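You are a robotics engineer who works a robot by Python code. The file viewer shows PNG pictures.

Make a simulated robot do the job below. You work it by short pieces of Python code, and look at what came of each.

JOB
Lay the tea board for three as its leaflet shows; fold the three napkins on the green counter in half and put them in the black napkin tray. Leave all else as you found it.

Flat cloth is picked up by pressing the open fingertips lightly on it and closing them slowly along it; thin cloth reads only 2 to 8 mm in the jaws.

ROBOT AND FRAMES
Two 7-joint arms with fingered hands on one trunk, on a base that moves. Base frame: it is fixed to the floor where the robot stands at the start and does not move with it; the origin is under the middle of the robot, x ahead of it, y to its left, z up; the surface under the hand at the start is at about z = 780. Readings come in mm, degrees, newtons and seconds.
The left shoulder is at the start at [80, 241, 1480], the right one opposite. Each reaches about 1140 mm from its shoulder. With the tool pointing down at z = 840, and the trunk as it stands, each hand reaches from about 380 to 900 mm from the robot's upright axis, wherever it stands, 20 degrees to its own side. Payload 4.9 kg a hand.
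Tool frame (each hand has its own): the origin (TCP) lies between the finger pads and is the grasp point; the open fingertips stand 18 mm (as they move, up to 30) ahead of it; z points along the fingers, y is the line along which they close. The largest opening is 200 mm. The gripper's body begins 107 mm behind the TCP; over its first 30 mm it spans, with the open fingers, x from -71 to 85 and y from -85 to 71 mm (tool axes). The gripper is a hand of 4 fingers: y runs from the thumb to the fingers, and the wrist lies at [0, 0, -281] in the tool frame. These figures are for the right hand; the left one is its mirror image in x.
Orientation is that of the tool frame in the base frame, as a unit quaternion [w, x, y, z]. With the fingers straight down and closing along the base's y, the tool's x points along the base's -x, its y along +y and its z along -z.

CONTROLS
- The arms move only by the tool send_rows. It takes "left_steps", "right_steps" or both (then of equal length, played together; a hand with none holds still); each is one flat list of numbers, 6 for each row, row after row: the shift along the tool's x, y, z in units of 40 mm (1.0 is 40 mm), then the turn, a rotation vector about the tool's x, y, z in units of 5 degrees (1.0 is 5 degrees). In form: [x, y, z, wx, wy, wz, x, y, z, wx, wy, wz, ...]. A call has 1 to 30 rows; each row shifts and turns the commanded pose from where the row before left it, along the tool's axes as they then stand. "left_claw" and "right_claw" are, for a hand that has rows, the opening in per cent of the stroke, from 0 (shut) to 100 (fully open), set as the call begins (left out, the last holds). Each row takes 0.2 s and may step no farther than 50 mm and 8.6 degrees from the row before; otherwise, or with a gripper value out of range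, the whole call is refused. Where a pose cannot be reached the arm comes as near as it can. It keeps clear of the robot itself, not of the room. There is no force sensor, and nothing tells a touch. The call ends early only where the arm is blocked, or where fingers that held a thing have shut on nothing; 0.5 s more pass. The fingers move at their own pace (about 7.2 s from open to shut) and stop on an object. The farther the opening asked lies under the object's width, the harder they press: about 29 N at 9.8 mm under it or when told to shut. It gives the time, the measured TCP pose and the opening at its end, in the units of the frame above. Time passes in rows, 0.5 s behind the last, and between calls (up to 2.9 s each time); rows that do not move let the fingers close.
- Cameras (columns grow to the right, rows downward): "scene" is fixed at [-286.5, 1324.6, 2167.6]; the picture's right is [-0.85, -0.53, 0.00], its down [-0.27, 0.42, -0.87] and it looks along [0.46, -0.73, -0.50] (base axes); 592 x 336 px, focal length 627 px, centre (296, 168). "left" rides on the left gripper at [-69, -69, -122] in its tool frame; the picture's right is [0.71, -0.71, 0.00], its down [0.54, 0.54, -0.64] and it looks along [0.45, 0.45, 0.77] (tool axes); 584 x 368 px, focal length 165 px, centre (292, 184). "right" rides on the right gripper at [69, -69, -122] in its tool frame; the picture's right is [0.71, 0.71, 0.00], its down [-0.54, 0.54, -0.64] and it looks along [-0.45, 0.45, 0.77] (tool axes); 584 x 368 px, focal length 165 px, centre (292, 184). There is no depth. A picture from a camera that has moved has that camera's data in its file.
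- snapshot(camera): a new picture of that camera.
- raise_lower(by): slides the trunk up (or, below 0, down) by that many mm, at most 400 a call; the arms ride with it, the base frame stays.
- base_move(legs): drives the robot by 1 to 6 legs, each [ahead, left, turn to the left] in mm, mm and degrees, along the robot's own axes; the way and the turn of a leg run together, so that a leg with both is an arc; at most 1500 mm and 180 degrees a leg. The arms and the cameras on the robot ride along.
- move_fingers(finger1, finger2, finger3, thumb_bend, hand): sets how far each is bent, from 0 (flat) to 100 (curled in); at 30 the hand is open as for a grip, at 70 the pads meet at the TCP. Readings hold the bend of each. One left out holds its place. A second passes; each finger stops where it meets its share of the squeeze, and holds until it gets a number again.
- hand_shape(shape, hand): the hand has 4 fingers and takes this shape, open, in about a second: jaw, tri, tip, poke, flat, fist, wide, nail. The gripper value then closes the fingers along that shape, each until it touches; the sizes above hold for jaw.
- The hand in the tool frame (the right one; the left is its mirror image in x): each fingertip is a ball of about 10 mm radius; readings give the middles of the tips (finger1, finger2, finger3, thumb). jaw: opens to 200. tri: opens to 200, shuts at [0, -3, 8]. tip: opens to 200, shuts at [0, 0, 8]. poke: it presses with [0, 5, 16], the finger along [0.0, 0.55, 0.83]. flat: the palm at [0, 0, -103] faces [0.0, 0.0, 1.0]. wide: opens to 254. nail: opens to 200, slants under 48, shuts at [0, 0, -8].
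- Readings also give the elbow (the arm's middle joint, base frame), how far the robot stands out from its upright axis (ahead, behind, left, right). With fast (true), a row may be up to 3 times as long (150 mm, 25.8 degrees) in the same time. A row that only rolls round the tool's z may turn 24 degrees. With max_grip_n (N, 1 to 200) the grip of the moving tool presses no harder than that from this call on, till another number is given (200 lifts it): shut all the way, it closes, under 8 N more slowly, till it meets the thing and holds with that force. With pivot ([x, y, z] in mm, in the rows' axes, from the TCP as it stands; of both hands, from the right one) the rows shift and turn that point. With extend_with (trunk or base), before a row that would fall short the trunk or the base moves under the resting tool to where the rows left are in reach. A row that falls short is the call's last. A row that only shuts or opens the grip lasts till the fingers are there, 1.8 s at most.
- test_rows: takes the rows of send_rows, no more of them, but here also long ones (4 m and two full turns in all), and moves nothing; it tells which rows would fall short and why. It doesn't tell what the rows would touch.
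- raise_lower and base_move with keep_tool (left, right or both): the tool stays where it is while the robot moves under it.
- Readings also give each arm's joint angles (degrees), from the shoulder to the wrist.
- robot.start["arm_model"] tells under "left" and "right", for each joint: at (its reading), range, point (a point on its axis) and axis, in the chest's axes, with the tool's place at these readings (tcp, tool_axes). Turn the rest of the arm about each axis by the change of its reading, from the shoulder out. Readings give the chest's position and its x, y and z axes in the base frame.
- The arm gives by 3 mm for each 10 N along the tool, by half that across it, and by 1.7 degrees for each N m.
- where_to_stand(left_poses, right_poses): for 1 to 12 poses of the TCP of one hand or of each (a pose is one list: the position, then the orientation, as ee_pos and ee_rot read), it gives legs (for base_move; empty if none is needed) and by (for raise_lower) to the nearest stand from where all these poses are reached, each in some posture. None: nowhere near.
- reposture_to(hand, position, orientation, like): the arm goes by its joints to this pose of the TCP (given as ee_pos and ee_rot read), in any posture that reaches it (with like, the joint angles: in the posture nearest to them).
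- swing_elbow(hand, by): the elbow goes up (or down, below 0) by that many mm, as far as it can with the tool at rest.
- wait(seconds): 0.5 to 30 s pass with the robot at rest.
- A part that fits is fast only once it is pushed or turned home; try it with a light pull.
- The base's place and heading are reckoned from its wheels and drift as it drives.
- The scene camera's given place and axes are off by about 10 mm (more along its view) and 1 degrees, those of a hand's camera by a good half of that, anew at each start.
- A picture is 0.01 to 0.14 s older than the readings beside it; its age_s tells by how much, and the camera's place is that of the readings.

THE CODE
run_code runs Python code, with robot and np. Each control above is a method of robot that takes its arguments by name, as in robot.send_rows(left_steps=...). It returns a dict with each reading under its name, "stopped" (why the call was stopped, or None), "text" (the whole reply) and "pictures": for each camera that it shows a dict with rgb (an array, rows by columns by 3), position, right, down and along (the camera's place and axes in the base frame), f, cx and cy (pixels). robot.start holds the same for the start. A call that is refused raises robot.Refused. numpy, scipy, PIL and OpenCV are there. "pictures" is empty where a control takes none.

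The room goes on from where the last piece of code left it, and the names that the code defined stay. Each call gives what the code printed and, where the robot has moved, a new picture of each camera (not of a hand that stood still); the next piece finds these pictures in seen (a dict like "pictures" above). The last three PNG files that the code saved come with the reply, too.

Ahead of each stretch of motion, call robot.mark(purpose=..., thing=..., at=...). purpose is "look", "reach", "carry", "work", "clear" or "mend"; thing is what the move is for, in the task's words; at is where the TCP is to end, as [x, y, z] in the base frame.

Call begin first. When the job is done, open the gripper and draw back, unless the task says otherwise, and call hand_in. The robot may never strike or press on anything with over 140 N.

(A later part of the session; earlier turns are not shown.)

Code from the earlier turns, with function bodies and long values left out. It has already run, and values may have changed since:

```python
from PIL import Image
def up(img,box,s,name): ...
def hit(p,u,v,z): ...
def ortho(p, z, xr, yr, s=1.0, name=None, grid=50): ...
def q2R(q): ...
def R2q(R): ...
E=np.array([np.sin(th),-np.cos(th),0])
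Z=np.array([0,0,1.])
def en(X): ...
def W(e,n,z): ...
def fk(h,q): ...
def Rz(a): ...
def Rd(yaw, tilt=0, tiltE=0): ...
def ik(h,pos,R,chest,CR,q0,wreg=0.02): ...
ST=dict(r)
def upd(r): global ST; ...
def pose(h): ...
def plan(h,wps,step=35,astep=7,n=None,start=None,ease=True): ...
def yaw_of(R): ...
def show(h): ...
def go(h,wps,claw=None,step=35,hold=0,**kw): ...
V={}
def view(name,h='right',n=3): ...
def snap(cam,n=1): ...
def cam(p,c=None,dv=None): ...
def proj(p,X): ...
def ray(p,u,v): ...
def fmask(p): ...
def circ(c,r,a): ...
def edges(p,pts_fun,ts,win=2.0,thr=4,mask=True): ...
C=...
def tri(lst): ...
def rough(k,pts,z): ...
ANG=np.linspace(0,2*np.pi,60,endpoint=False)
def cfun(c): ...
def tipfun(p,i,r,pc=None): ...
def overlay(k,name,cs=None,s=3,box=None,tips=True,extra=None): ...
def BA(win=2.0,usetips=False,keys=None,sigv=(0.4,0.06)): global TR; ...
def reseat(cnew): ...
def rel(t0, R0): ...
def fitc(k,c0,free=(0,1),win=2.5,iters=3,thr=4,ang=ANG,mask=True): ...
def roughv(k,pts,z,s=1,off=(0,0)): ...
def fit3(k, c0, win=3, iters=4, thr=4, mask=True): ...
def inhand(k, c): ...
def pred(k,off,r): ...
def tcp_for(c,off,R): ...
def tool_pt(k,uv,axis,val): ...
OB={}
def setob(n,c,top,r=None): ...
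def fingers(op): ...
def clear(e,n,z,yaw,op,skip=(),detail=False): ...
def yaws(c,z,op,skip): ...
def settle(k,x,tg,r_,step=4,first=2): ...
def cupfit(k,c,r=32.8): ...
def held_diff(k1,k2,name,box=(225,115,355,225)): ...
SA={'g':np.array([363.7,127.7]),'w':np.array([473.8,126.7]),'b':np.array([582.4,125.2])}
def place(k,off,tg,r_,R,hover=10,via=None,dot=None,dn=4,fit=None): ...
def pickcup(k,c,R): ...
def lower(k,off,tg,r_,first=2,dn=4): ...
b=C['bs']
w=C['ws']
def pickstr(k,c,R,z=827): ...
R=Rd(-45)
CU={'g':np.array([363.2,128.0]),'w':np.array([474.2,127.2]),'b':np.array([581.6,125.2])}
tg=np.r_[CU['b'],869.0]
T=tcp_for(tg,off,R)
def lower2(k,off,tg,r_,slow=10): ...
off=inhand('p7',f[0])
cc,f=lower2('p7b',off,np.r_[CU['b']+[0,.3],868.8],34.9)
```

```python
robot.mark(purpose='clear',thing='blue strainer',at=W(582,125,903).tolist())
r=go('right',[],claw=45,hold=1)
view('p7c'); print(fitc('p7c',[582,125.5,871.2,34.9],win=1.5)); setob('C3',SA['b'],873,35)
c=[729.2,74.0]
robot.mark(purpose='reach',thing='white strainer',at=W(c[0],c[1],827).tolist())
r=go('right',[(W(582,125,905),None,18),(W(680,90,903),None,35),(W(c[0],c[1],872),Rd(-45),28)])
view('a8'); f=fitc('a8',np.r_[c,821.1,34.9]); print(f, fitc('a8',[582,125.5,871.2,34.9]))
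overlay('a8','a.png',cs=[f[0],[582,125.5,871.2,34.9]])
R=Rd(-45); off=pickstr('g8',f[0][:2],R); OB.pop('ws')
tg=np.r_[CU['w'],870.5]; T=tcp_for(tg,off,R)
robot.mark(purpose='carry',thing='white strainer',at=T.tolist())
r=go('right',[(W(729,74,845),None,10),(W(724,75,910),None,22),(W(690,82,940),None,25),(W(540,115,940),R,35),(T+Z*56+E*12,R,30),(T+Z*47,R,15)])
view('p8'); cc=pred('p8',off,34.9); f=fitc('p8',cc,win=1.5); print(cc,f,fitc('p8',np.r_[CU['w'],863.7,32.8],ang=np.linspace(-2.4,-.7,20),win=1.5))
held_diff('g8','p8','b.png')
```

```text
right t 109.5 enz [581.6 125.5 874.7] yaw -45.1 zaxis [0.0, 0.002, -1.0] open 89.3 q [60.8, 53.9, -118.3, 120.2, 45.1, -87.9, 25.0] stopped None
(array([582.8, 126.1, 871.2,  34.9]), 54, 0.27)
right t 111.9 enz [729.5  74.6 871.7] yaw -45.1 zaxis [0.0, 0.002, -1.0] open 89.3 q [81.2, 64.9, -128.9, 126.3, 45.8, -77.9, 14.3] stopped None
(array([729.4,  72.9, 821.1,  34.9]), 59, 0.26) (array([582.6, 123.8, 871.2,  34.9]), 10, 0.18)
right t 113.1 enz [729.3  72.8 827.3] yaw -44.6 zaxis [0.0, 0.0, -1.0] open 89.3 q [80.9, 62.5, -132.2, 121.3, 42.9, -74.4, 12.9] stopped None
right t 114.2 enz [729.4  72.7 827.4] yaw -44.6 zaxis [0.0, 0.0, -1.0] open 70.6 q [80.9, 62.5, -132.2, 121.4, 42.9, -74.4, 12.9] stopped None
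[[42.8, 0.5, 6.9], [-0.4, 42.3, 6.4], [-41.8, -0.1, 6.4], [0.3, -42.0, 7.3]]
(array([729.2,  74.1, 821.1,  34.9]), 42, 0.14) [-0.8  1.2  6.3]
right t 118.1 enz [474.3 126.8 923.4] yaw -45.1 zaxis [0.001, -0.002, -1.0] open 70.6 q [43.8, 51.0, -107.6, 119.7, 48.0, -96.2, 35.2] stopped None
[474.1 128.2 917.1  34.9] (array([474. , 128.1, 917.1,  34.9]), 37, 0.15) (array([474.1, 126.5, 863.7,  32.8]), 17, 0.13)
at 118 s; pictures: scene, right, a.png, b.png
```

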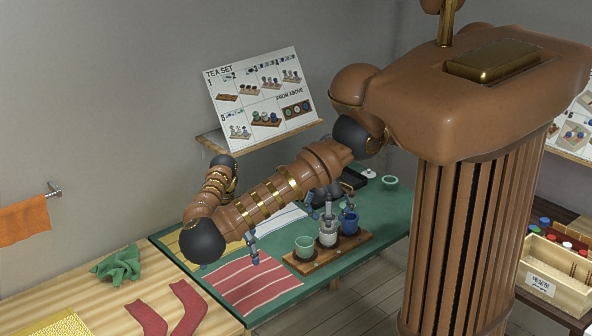

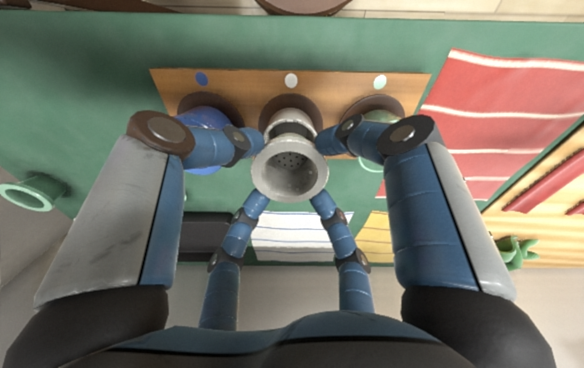

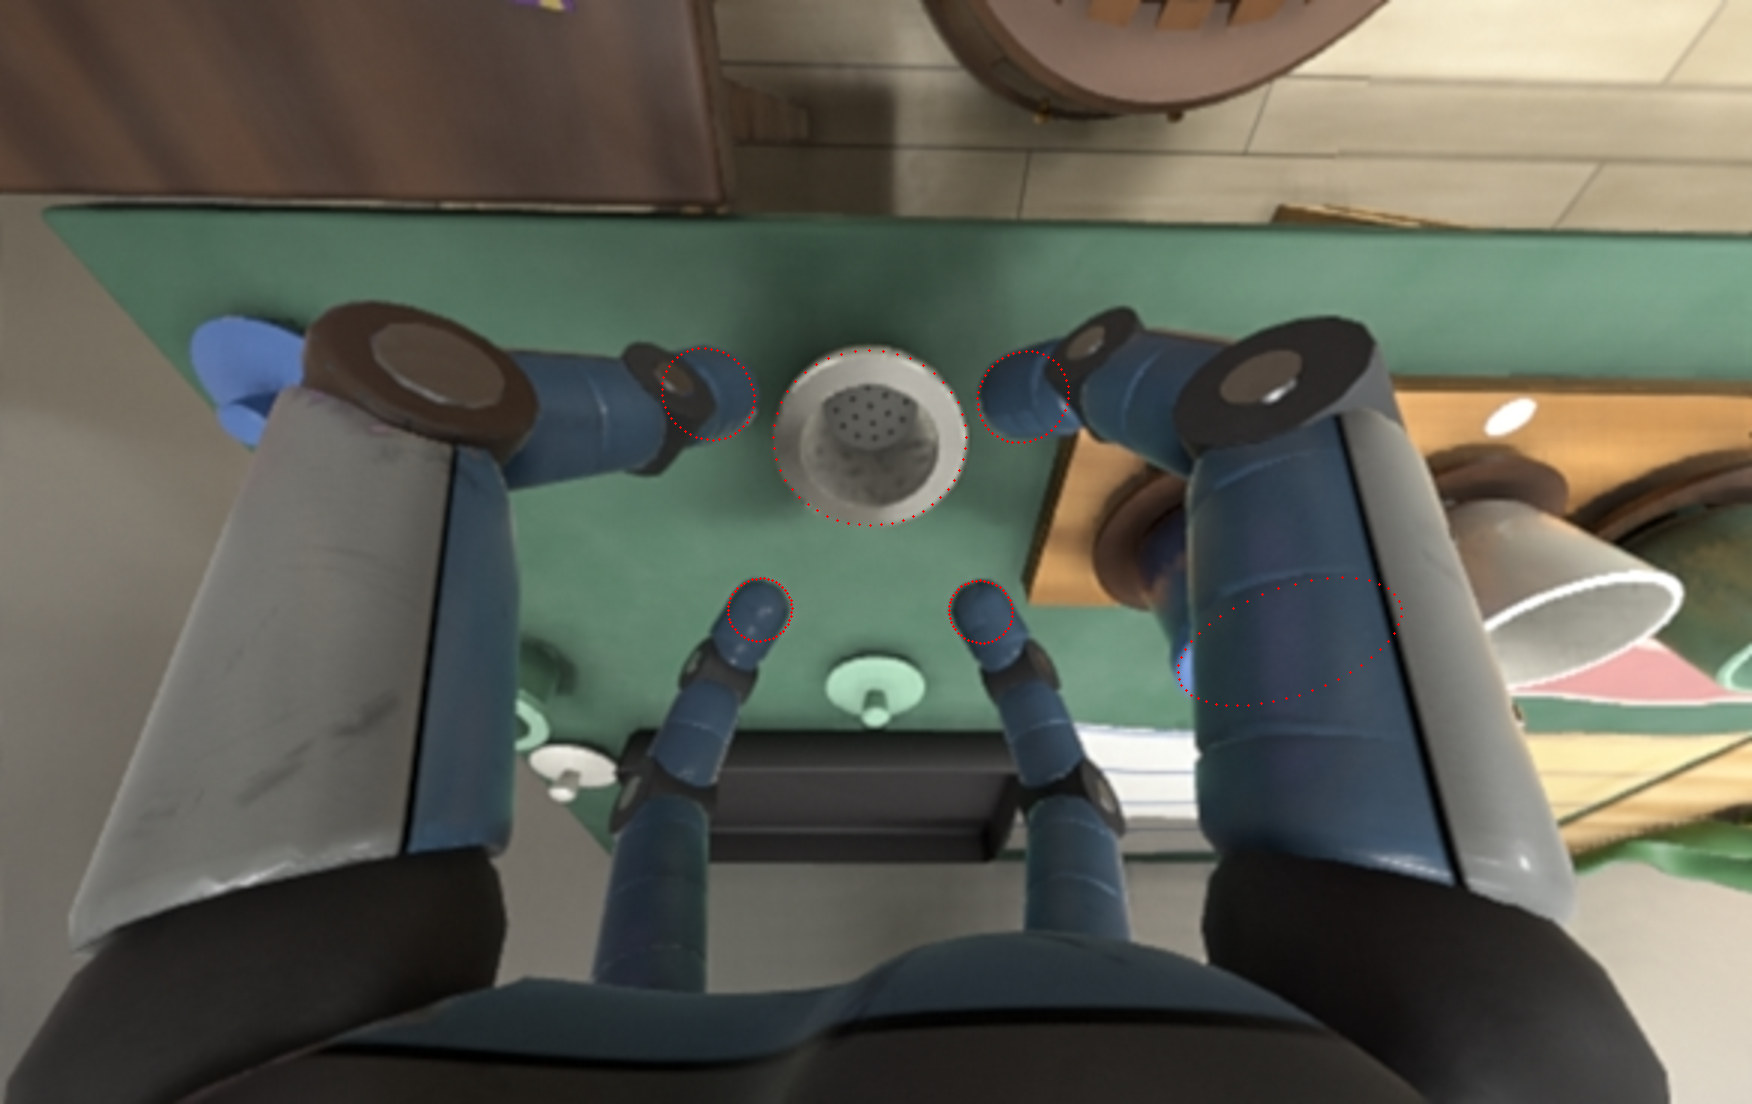

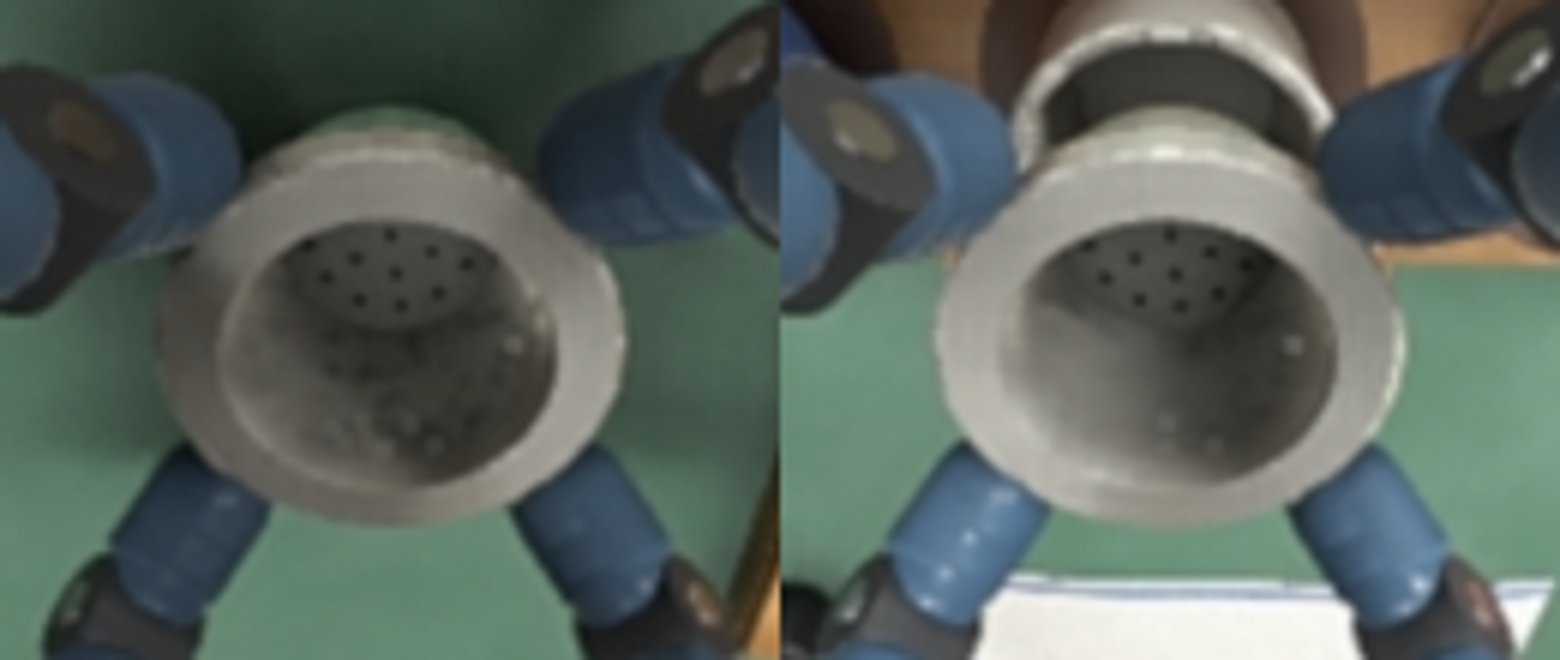

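```python
cc,f=lower2('p8b',off,np.r_[474.1,126.9,870.4],34.9)
assert cc[2]<872.3 and np.linalg.norm(f[0][:2]-cc[:2])<1.5
robot.mark(purpose='clear',thing='white strainer',at=W(474,127,905).tolist())
r=go('right',[],claw=45,hold=1)
view('p8c'); print(fitc('p8c',np.r_[cc[:2],871.2,34.9],win=1.5)); setob('C2',SA['w'],873,35)
c=[960.1,254.2]
robot.mark(purpose='reach',thing='green strainer',at=W(c[0],c[1],827).tolist())
r=go('right',[(W(474,127,908),None,18),(W(660,175,910),None,38),(W(c[0]-30,c[1]-8,888),None,42),(W(c[0],c[1],868),Rd(-45),25)])
view('a9'); f=fitc('a9',np.r_[c,821.1,34.9]); print(f,fitc('a9',np.r_[C['wl'][:3],33.3]))
overlay('a9','a.png',cs=[f[0],'wl','bl'])
```

```text
right t 119.6 enz [474.6 125.5 877.7] yaw -45.2 zaxis [0.004, -0.001, -1.0] open 70.6 q [44.7, 49.1, -111.3, 115.4, 44.7, -92.0, 33.4] stopped None
down [474.4 127.  871.4  34.9] (array([474.3, 127.1, 871.4,  34.9]), 41, 0.16)
right t 121.1 enz [474.3 124.8 876.3] yaw -45.1 zaxis [0.001, -0.002, -1.0] open 89.3 q [44.7, 49.0, -111.5, 115.4, 44.5, -91.9, 33.4] stopped None
(array([474.3, 127. , 871.2,  34.9]), 53, 0.21)
right t 125.2 enz [961.1 253.4 868.6] yaw -45.1 zaxis [0.001, -0.002, -1.0] open 90.1 q [77.3, 68.4, -110.7, 90.3, 66.9, -70.9, -23.7] stopped None
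(array([961. , 254.6, 821.1,  34.9]), 55, 0.16) (array([973. , 382.7, 786.4,  33.3]), 54, 0.16)
at 125 s; pictures: scene, right, a.png
```

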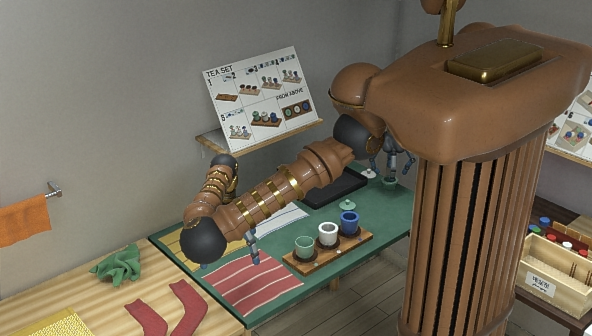

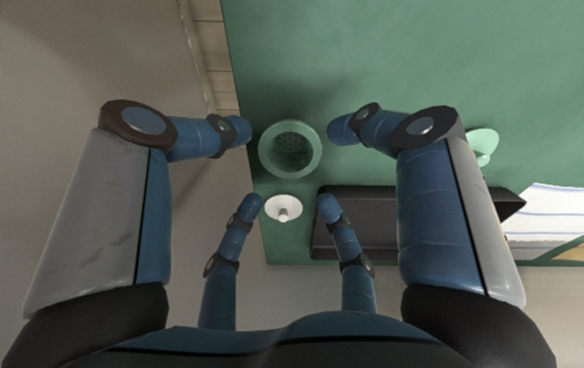

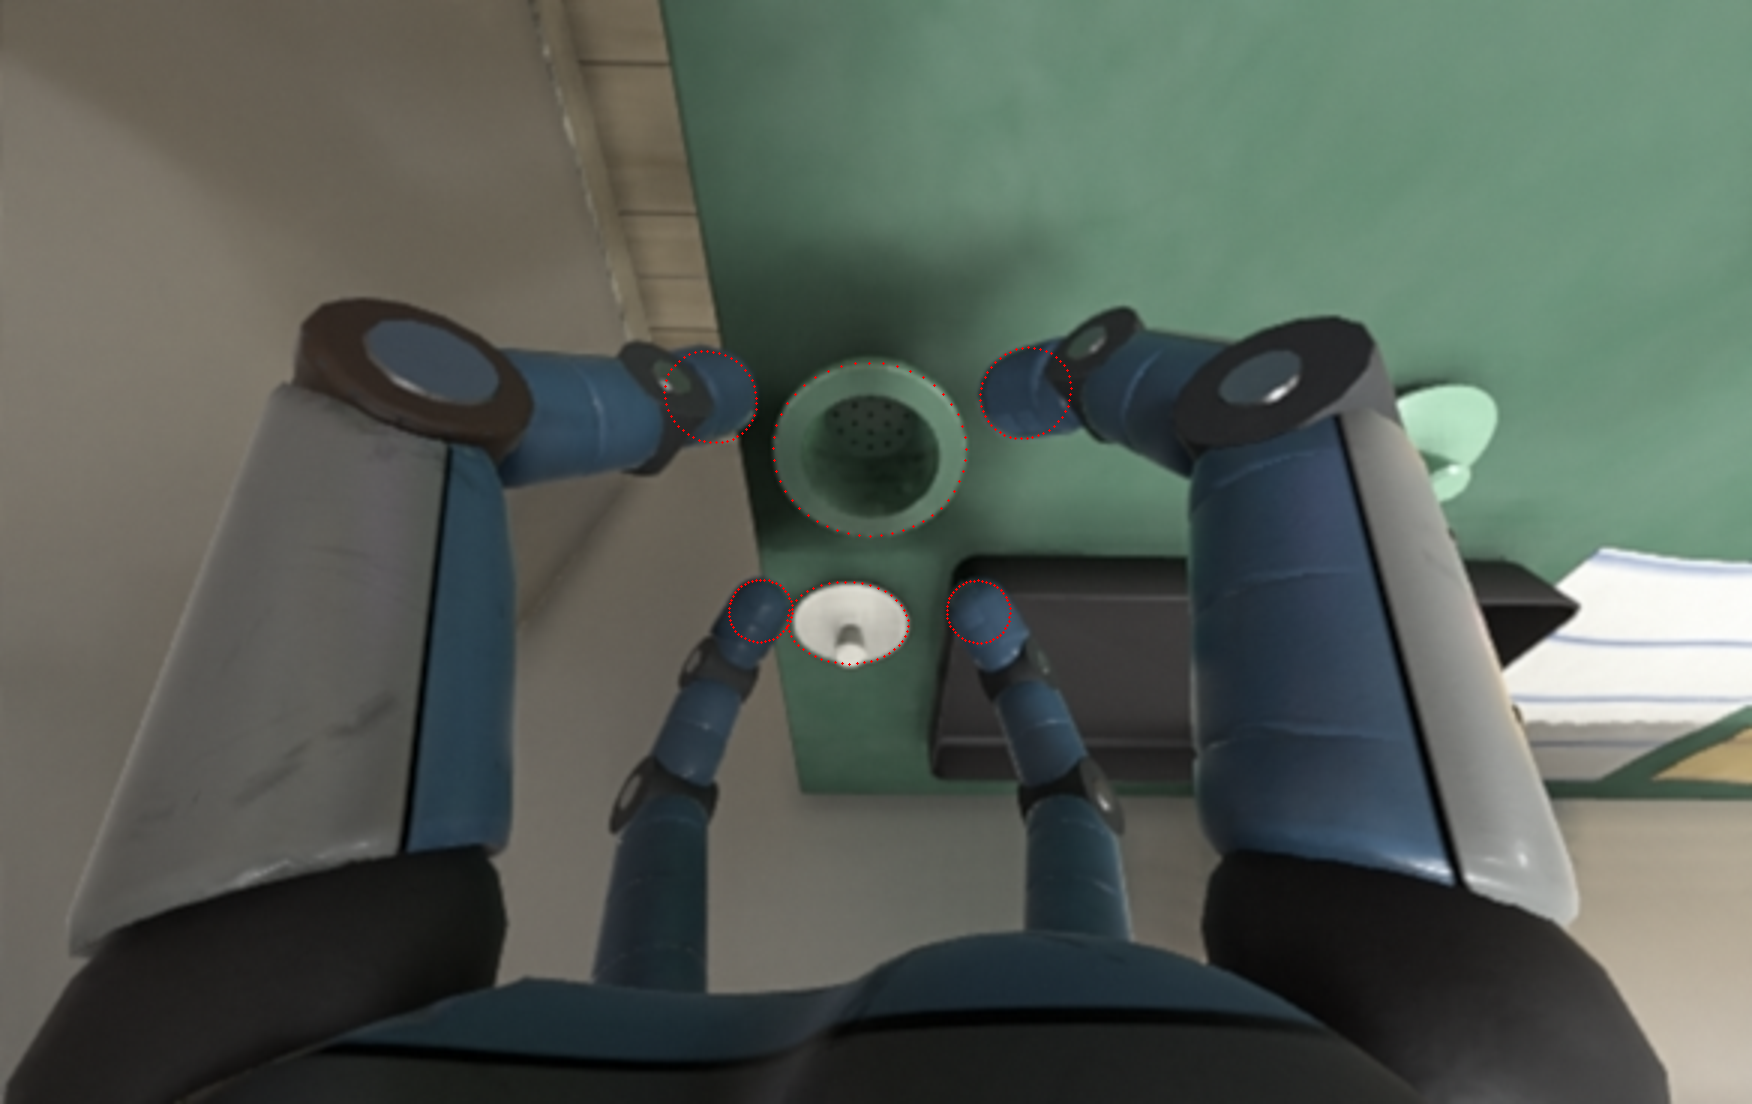

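```python
R=Rd(-45); off=pickstr('g9',[960.8,254.8],R); OB.pop('gs')
tg=np.r_[CU['g'],870.5]; T=tcp_for(tg,off,R)
robot.mark(purpose='carry',thing='green strainer',at=T.tolist())
r=go('right',[(W(961,255,845),None,10),(W(950,252,885),None,22),(W(700,205,938),None,40),(W(430,145,940),R,40),(T+Z*56+E*12,R,30),(T+Z*47,R,15)])
view('p9'); cc=pred('p9',off,34.9); f=fitc('p9',cc,win=1.5); print(cc,f,fitc('p9',np.r_[CU['g'],863.7,32.8],ang=np.linspace(-2.4,-.7,20),win=1.5),fitc('p9',C['dg'],ang=ANG[::3]))
held_diff('g9','p9','b.png')
assert np.linalg.norm(f[0][:2]-cc[:2])<1.3
cc,f=lower2('p9b',off,np.r_[363.3,127.7,870.4],34.9)
```

```text
right t 126.5 enz [960.7 254.8 826.9] yaw -45.1 zaxis [0.001, -0.004, -1.0] open 90.1 q [76.1, 65.2, -111.7, 85.5, 65.0, -68.4, -25.5] stopped None
right t 127.7 enz [960.6 254.6 826.9] yaw -45.1 zaxis [0.001, -0.004, -1.0] open 69.4 q [76.1, 65.2, -111.8, 85.5, 64.9, -68.4, -25.4] stopped None
[[42.7, 0.0, 7.1], [-0.4, 41.7, 7.3], [-43.1, 0.0, 7.6], [-0.6, -43.9, 8.3]]
(array([961.1, 255. , 821.1,  34.9]), 41, 0.29) [-0.6 -0.1  5.8]
right t 132.4 enz [362.6 125.7 924.1] yaw -44.8 zaxis [-0.001, 0.004, -1.0] open 69.8 q [24.9, 50.4, -100.1, 111.3, 49.2, -96.0, 42.8] stopped None
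[363.1 126.1 918.3  34.9] (array([363.1, 125.8, 918.3,  34.9]), 35, 0.2) (array([362.7, 128.3, 863.7,  32.8]), 17, 0.16) (array([363.2,  71.8, 798.8,   7.6]), 20, 0.12)
right t 134.2 enz [361.7 127.7 877.5] yaw -44.8 zaxis [-0.003, 0.005, -1.0] open 69.8 q [25.2, 48.6, -103.1, 106.6, 46.5, -91.2, 40.8] stopped None
down [362.2 128.  871.7  34.9] (array([362.1, 127.9, 871.7,  34.9]), 38, 0.34)
at 134 s; pictures: scene, right, b.png
```

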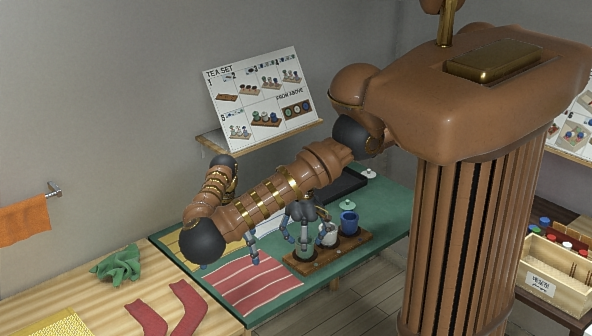

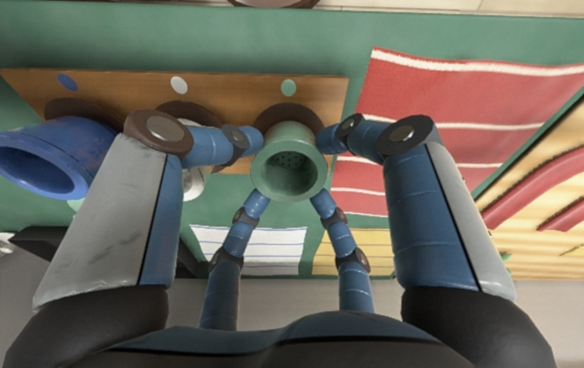

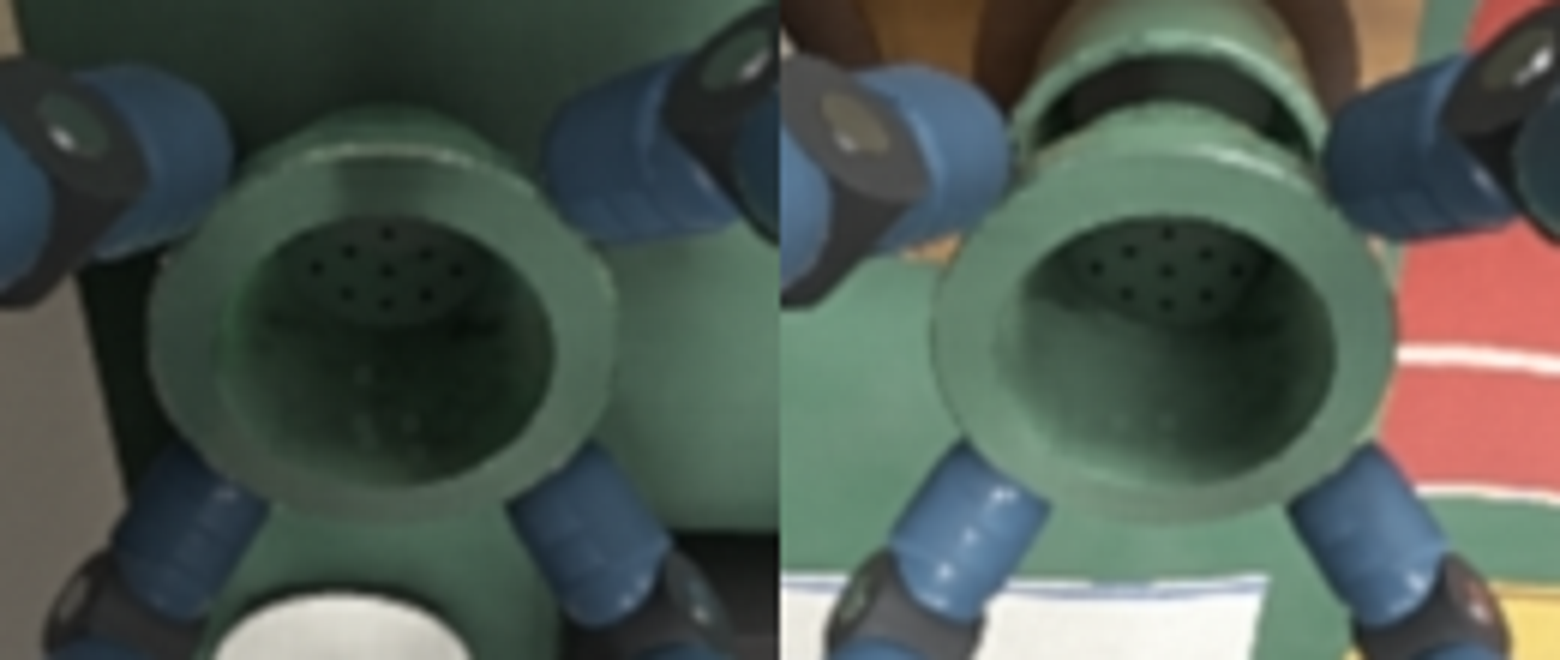

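```python
robot.mark(purpose='clear',thing='green strainer',at=W(362,128,905).tolist())
r=go('right',[],claw=45,hold=1)
view('p9c'); print(fitc('p9c',np.r_[cc[:2],871.2,34.9],win=1.5)); setob('C1',SA['g'],873,35)
c=C['gl']
robot.mark(purpose='reach',thing='green lid',at=W(c[0],c[1],812).tolist())
r=go('right',[(W(362,128,908),None,18),(W(430,175,912),None,35)])
r=go('right',[(W(620,255,900),None,42),(W(c[0]-8,c[1],862),Rd(-45),32)],claw=22)
view('a10'); print(fitc('a10',C['gl']))
print(tri([('v0',(736,606)),('v1',(614,467)),('a4',(646,545)),('c4',(188,554)),('a8',(876,716)),('a3',(1098,647))]))
print(tri([('v0',(736,606)),('v1',(614,467)),('a4',(646,545))]),tri([('c4',(188,554)),('a3',(1098,647))]))
overlay('a10','a.png',cs=['gl'],s=8,box=(220,90,360,220))
b=fitc('a3',np.r_[C['bl'][:3],33.3])[0]; print(b); C['bl']=b
overlay('a3','b.png',cs=[b,np.r_[b[:2],810,8.5],np.r_[b[:2],794,7.5]],s=10,box=(110,0,215,105),tips=False)
```

```text
right t 136.2 enz [363.4 127.9 875.5] yaw -44.8 zaxis [-0.0, 0.006, -1.0] open 90.5 q [25.6, 48.6, -103.4, 106.6, 46.3, -91.0, 40.7] stopped None
(array([362.7, 128.5, 871.2,  34.9]), 47, 0.22)
right t 137.7 enz [429.7 174.7 912.3] yaw -44.7 zaxis [-0.005, 0.005, -1.0] open 90.5 q [33.8, 53.4, -102.8, 110.0, 51.2, -91.8, 34.7] stopped None
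right t 140.0 enz [719.2 271.9 863.1] yaw -45.2 zaxis [0.003, -0.003, -1.0] open 43.3 q [60.9, 61.0, -109.0, 99.3, 57.5, -78.3, 2.3] stopped None
(array([726.6, 272.6, 786.4,  33.3]), 36, 0.14)
[727.5 272.2 805.1]
[727.9 273.1 802.5] [727.6 272.4 806.1]
[967.4  71.6 786.4  33.3]
at 140 s; pictures: scene, right, a.png, b.png
```

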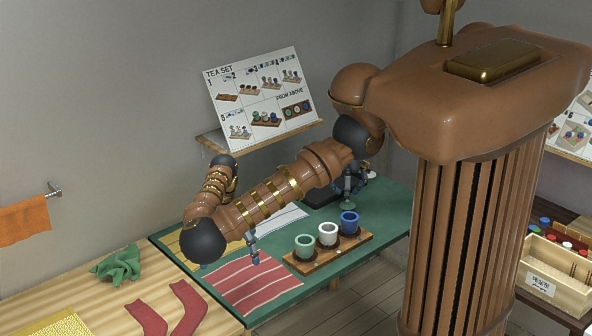

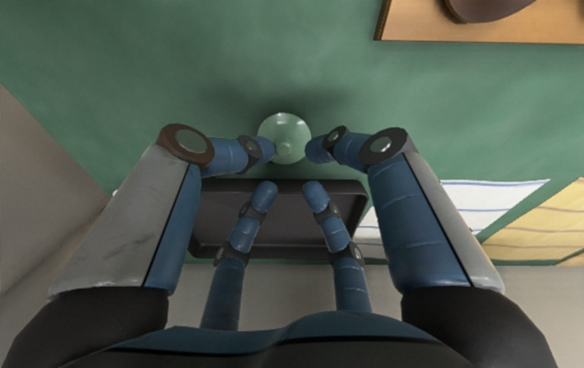

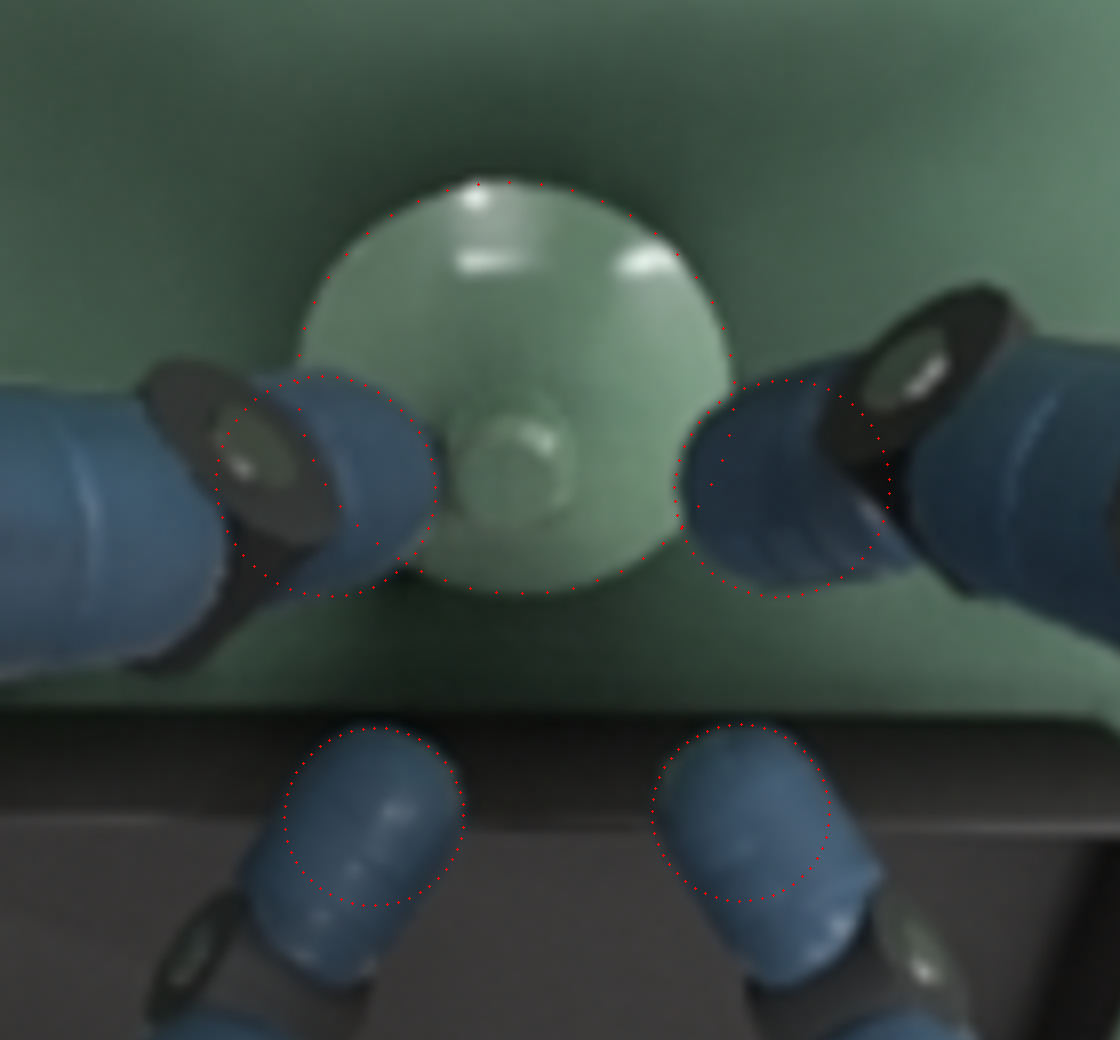

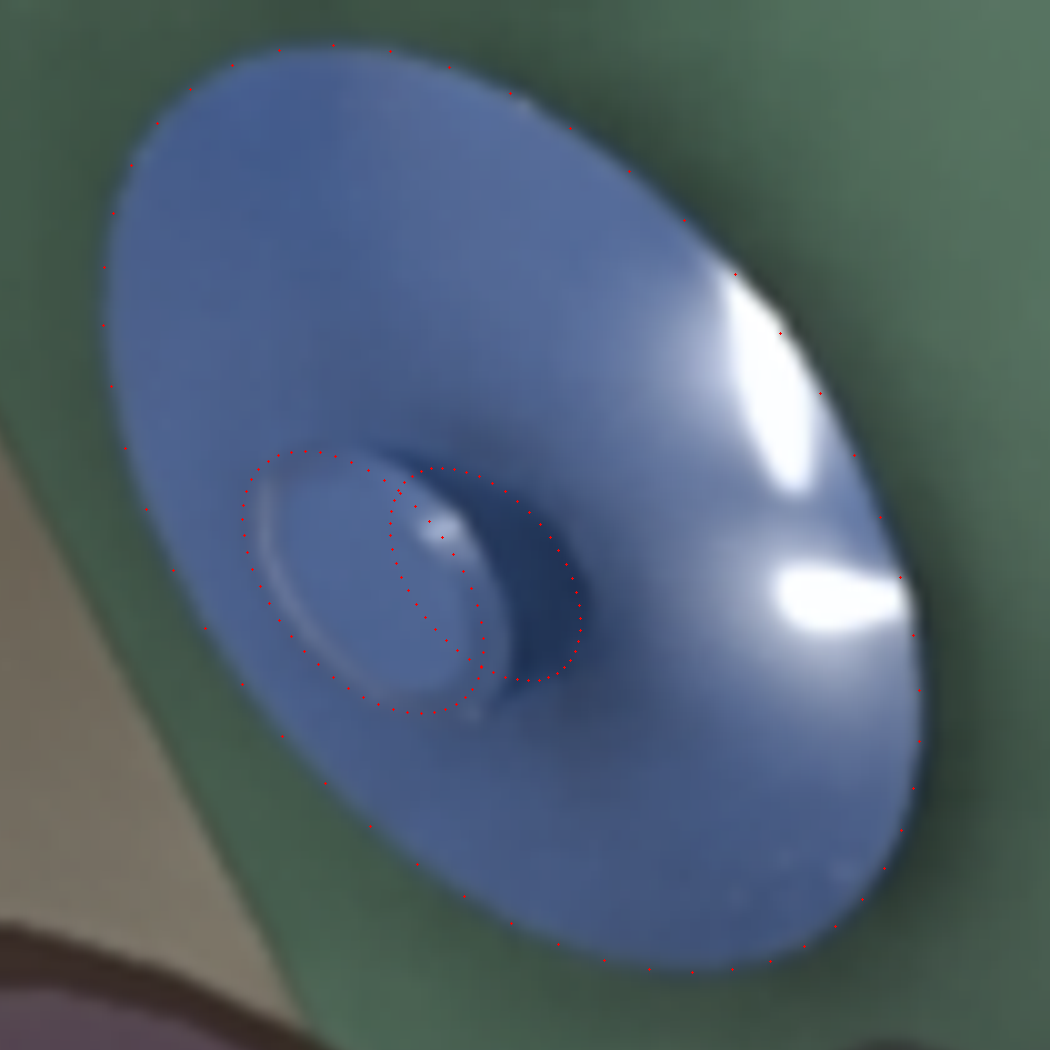

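```python
c=[726.8,272.6]; R=Rd(-45)
r=go('right',[(W(c[0],c[1],835),R,18),(W(c[0],c[1],812.3),R,10)],claw=18)
view('g10'); print(fitc('g10',C['gl'],mask=False),ST['right_fingertips'])
r=go('right',[],claw=5,hold=2,max_grip_n=8); print(ST['right_fingertips'])
view('g10b'); f=fitc('g10b',C['gl'],mask=False); off=inhand('g10b',f[0]); print(f,off)
overlay('g10b','a.png',cs=[f[0]],s=8,box=(220,100,360,230))
```

```text
right t 141.3 enz [726.7 273.1 812.3] yaw -44.7 zaxis [-0.004, 0.001, -1.0] open 38.2 q [60.5, 58.4, -111.5, 93.5, 55.6, -73.5, -0.8] stopped None
(array([726.4, 272.4, 786.4,  33.3]), 38, 0.25) [[24.6, 0.4, 5.8], [0.2, 25.0, 6.2], [-27.1, 0.0, 5.8], [0.3, -25.4, 6.8]]
right t 142.5 enz [726.8 272.9 812.3] yaw -44.7 zaxis [-0.004, 0.001, -1.0] open 14.8 q [60.5, 58.4, -111.5, 93.5, 55.6, -73.5, -0.8] stopped None
[[17.4, 0.6, 8.5], [0.3, 16.5, 7.5], [-17.0, -0.5, 6.3], [0.5, -15.4, 8.0]]
(array([726.3, 274.6, 786.4,  33.3]), 30, 0.19) [-0.9  1.4 25.9]
at 143 s; pictures: scene, right, a.png
```

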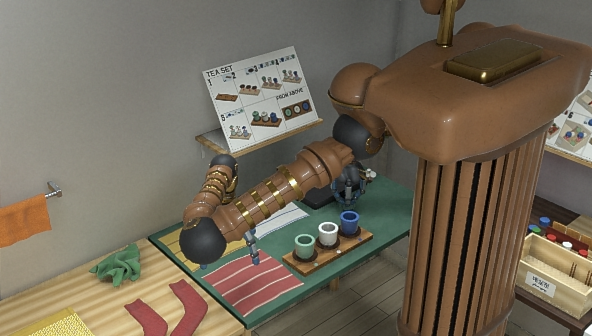

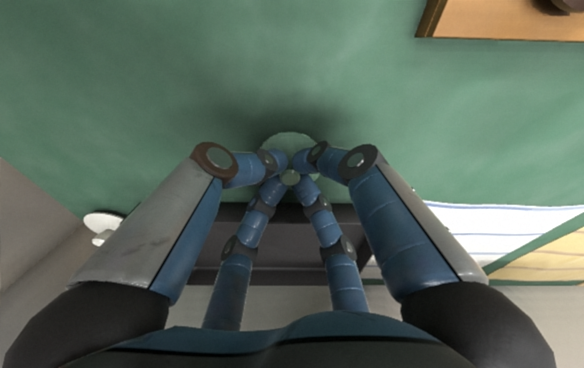

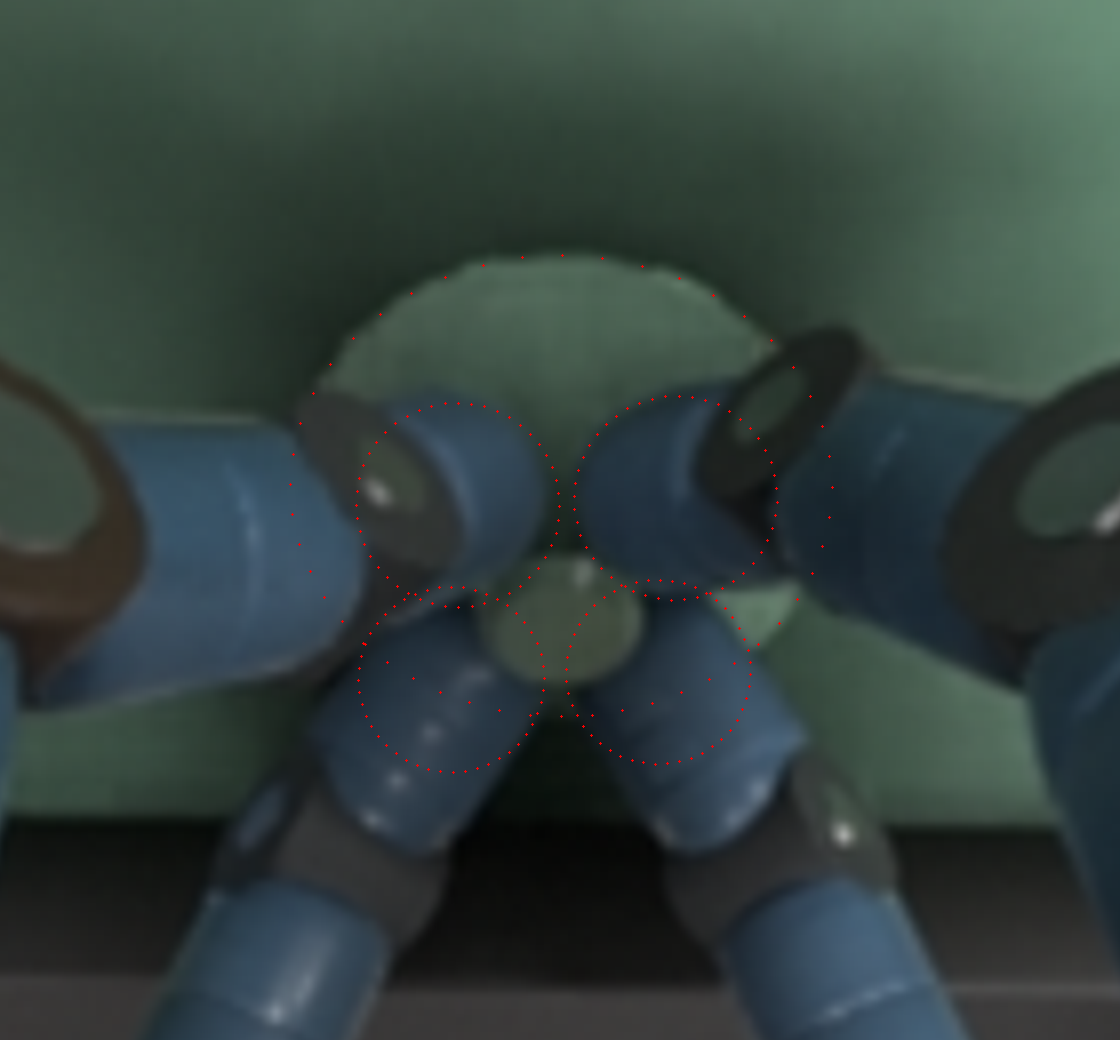

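```python
def on_axis(k,uv):
    p=V[k]; pc=cam(p); o=p['R'].T@(pc['position']-p['t']); d=p['R'].T@ray(pc,*uv); s=-(o[:2]@d[:2])/(d[:2]@d[:2]); return o+s*d
print(on_axis('g10b',(290.4,177.5)))
a=V['g10']['rgb'][110:210,240:340]; b=V['g10b']['rgb'][110:210,240:340]
im=np.concatenate([a,b],1); Image.fromarray(np.clip(im*1.6,0,255).astype(np.uint8)).resize((1600,800),Image.BICUBIC).save('a.png')
print(fitc('g10b',[726.6,272.8,790,33.3],free=(2,),mask=False,ang=np.linspace(-2.5,-.6,30)),fitc('g10',[726.6,272.8,787,33.3],free=(2,),mask=False,ang=np.linspace(-2.5,-.6,30)))
```

```text
[0.5 0.5 2.6]
(array([726.6, 272.8, 791. ,  33.3]), 30, 0.22) (array([726.6, 272.8, 785.1,  33.3]), 25, 0.3)
at 143 s; pictures: a.png
```

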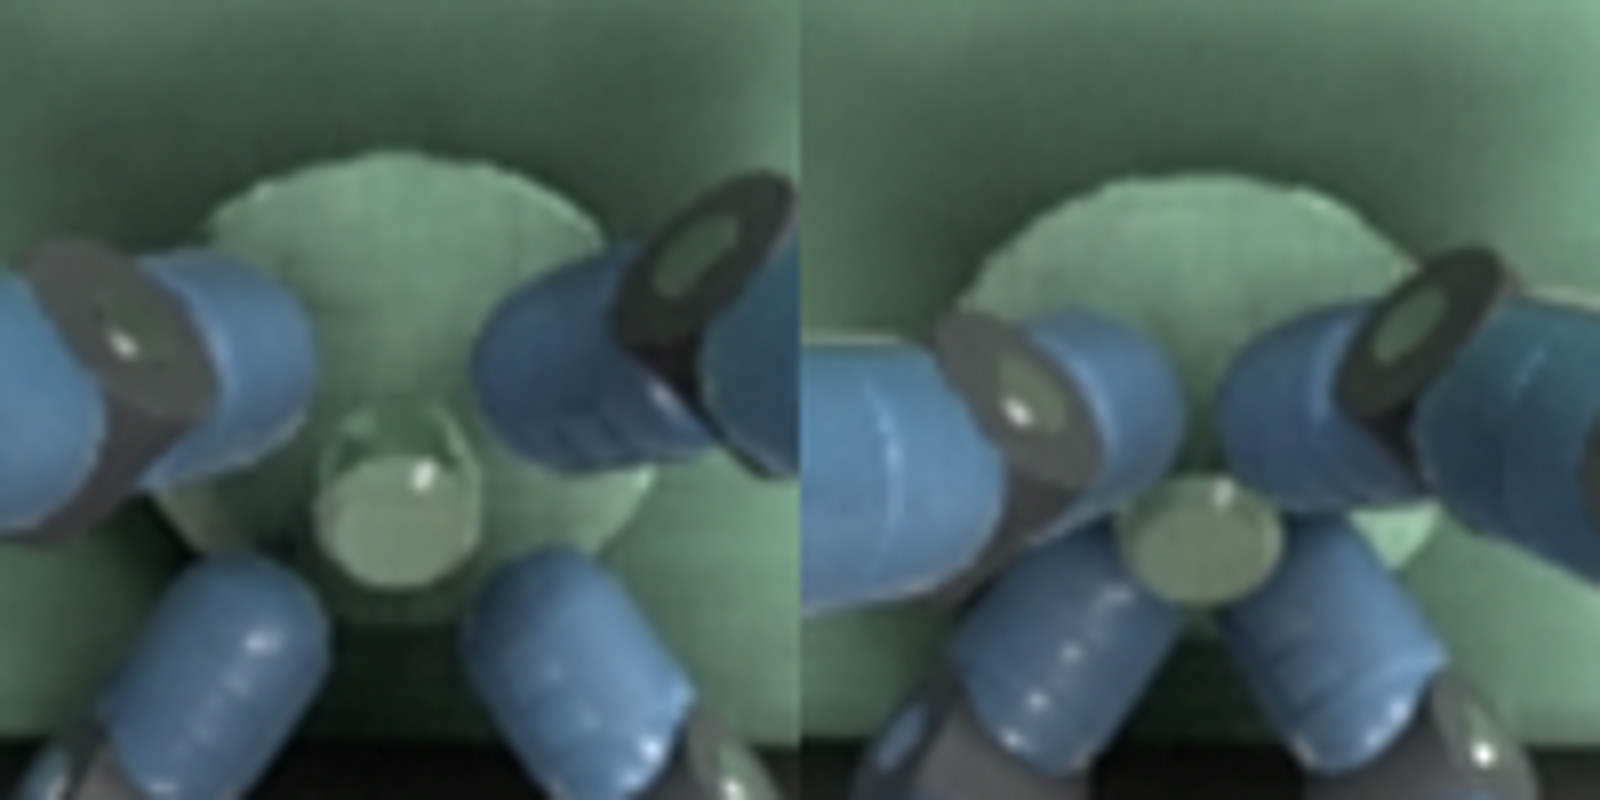

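```python
SR={'g':np.array([362.7,128.2]),'w':np.array([474.3,127.0]),'b':np.array([582.6,125.7])}
NA=np.linspace(-2.5,-.64,30)
tg=np.r_[SR['g'],873.5]; T=tcp_for(tg,off,R); OB.pop('gl');OB.pop('glk')
robot.mark(purpose='carry',thing='green lid',at=T.tolist())
r=go('right',[(W(727,273,828),None,8),(W(715,270,870),None,20),(W(600,240,922),None,35),(W(385,185,930),R,35)])
view('c10'); cc=pred('c10',off,33.3); print(cc,fitc('c10',cc,win=1.5,mask=False,ang=NA),ST['right_opening'])
print(fitc('c10',np.r_[SR['g'],871.2,34.9]),fitc('c10',np.r_[SR['g'],872,24.5],free=(0,1,3)),fitc('c10',np.r_[SR['w'],871.2,34.9]))
held_diff('g10b','c10','b.png');overlay('c10','a.png',cs=[cc,np.r_[SR['g'],871.2,34.9],np.r_[SR['w'],871.2,34.9]])
```

```text
right t 146.0 enz [383.6 185.5 929. ] yaw -44.9 zaxis [0.002, 0.001, -1.0] open 15.2 q [25.9, 54.3, -98.0, 106.2, 53.3, -93.1, 36.9] stopped None
[383.2 187.2 903.1  33.3] (array([383.1, 186.5, 903.1,  33.3]), 29, 0.22) 15.2
(array([362.1, 128.2, 871.2,  34.9]), 60, 0.17) (array([362., 128., 872.,  25.]), 55, 0.25) (array([474.4, 126.4, 871.2,  34.9]), 37, 0.18)
at 146 s; pictures: scene, right, b.png, a.png
```

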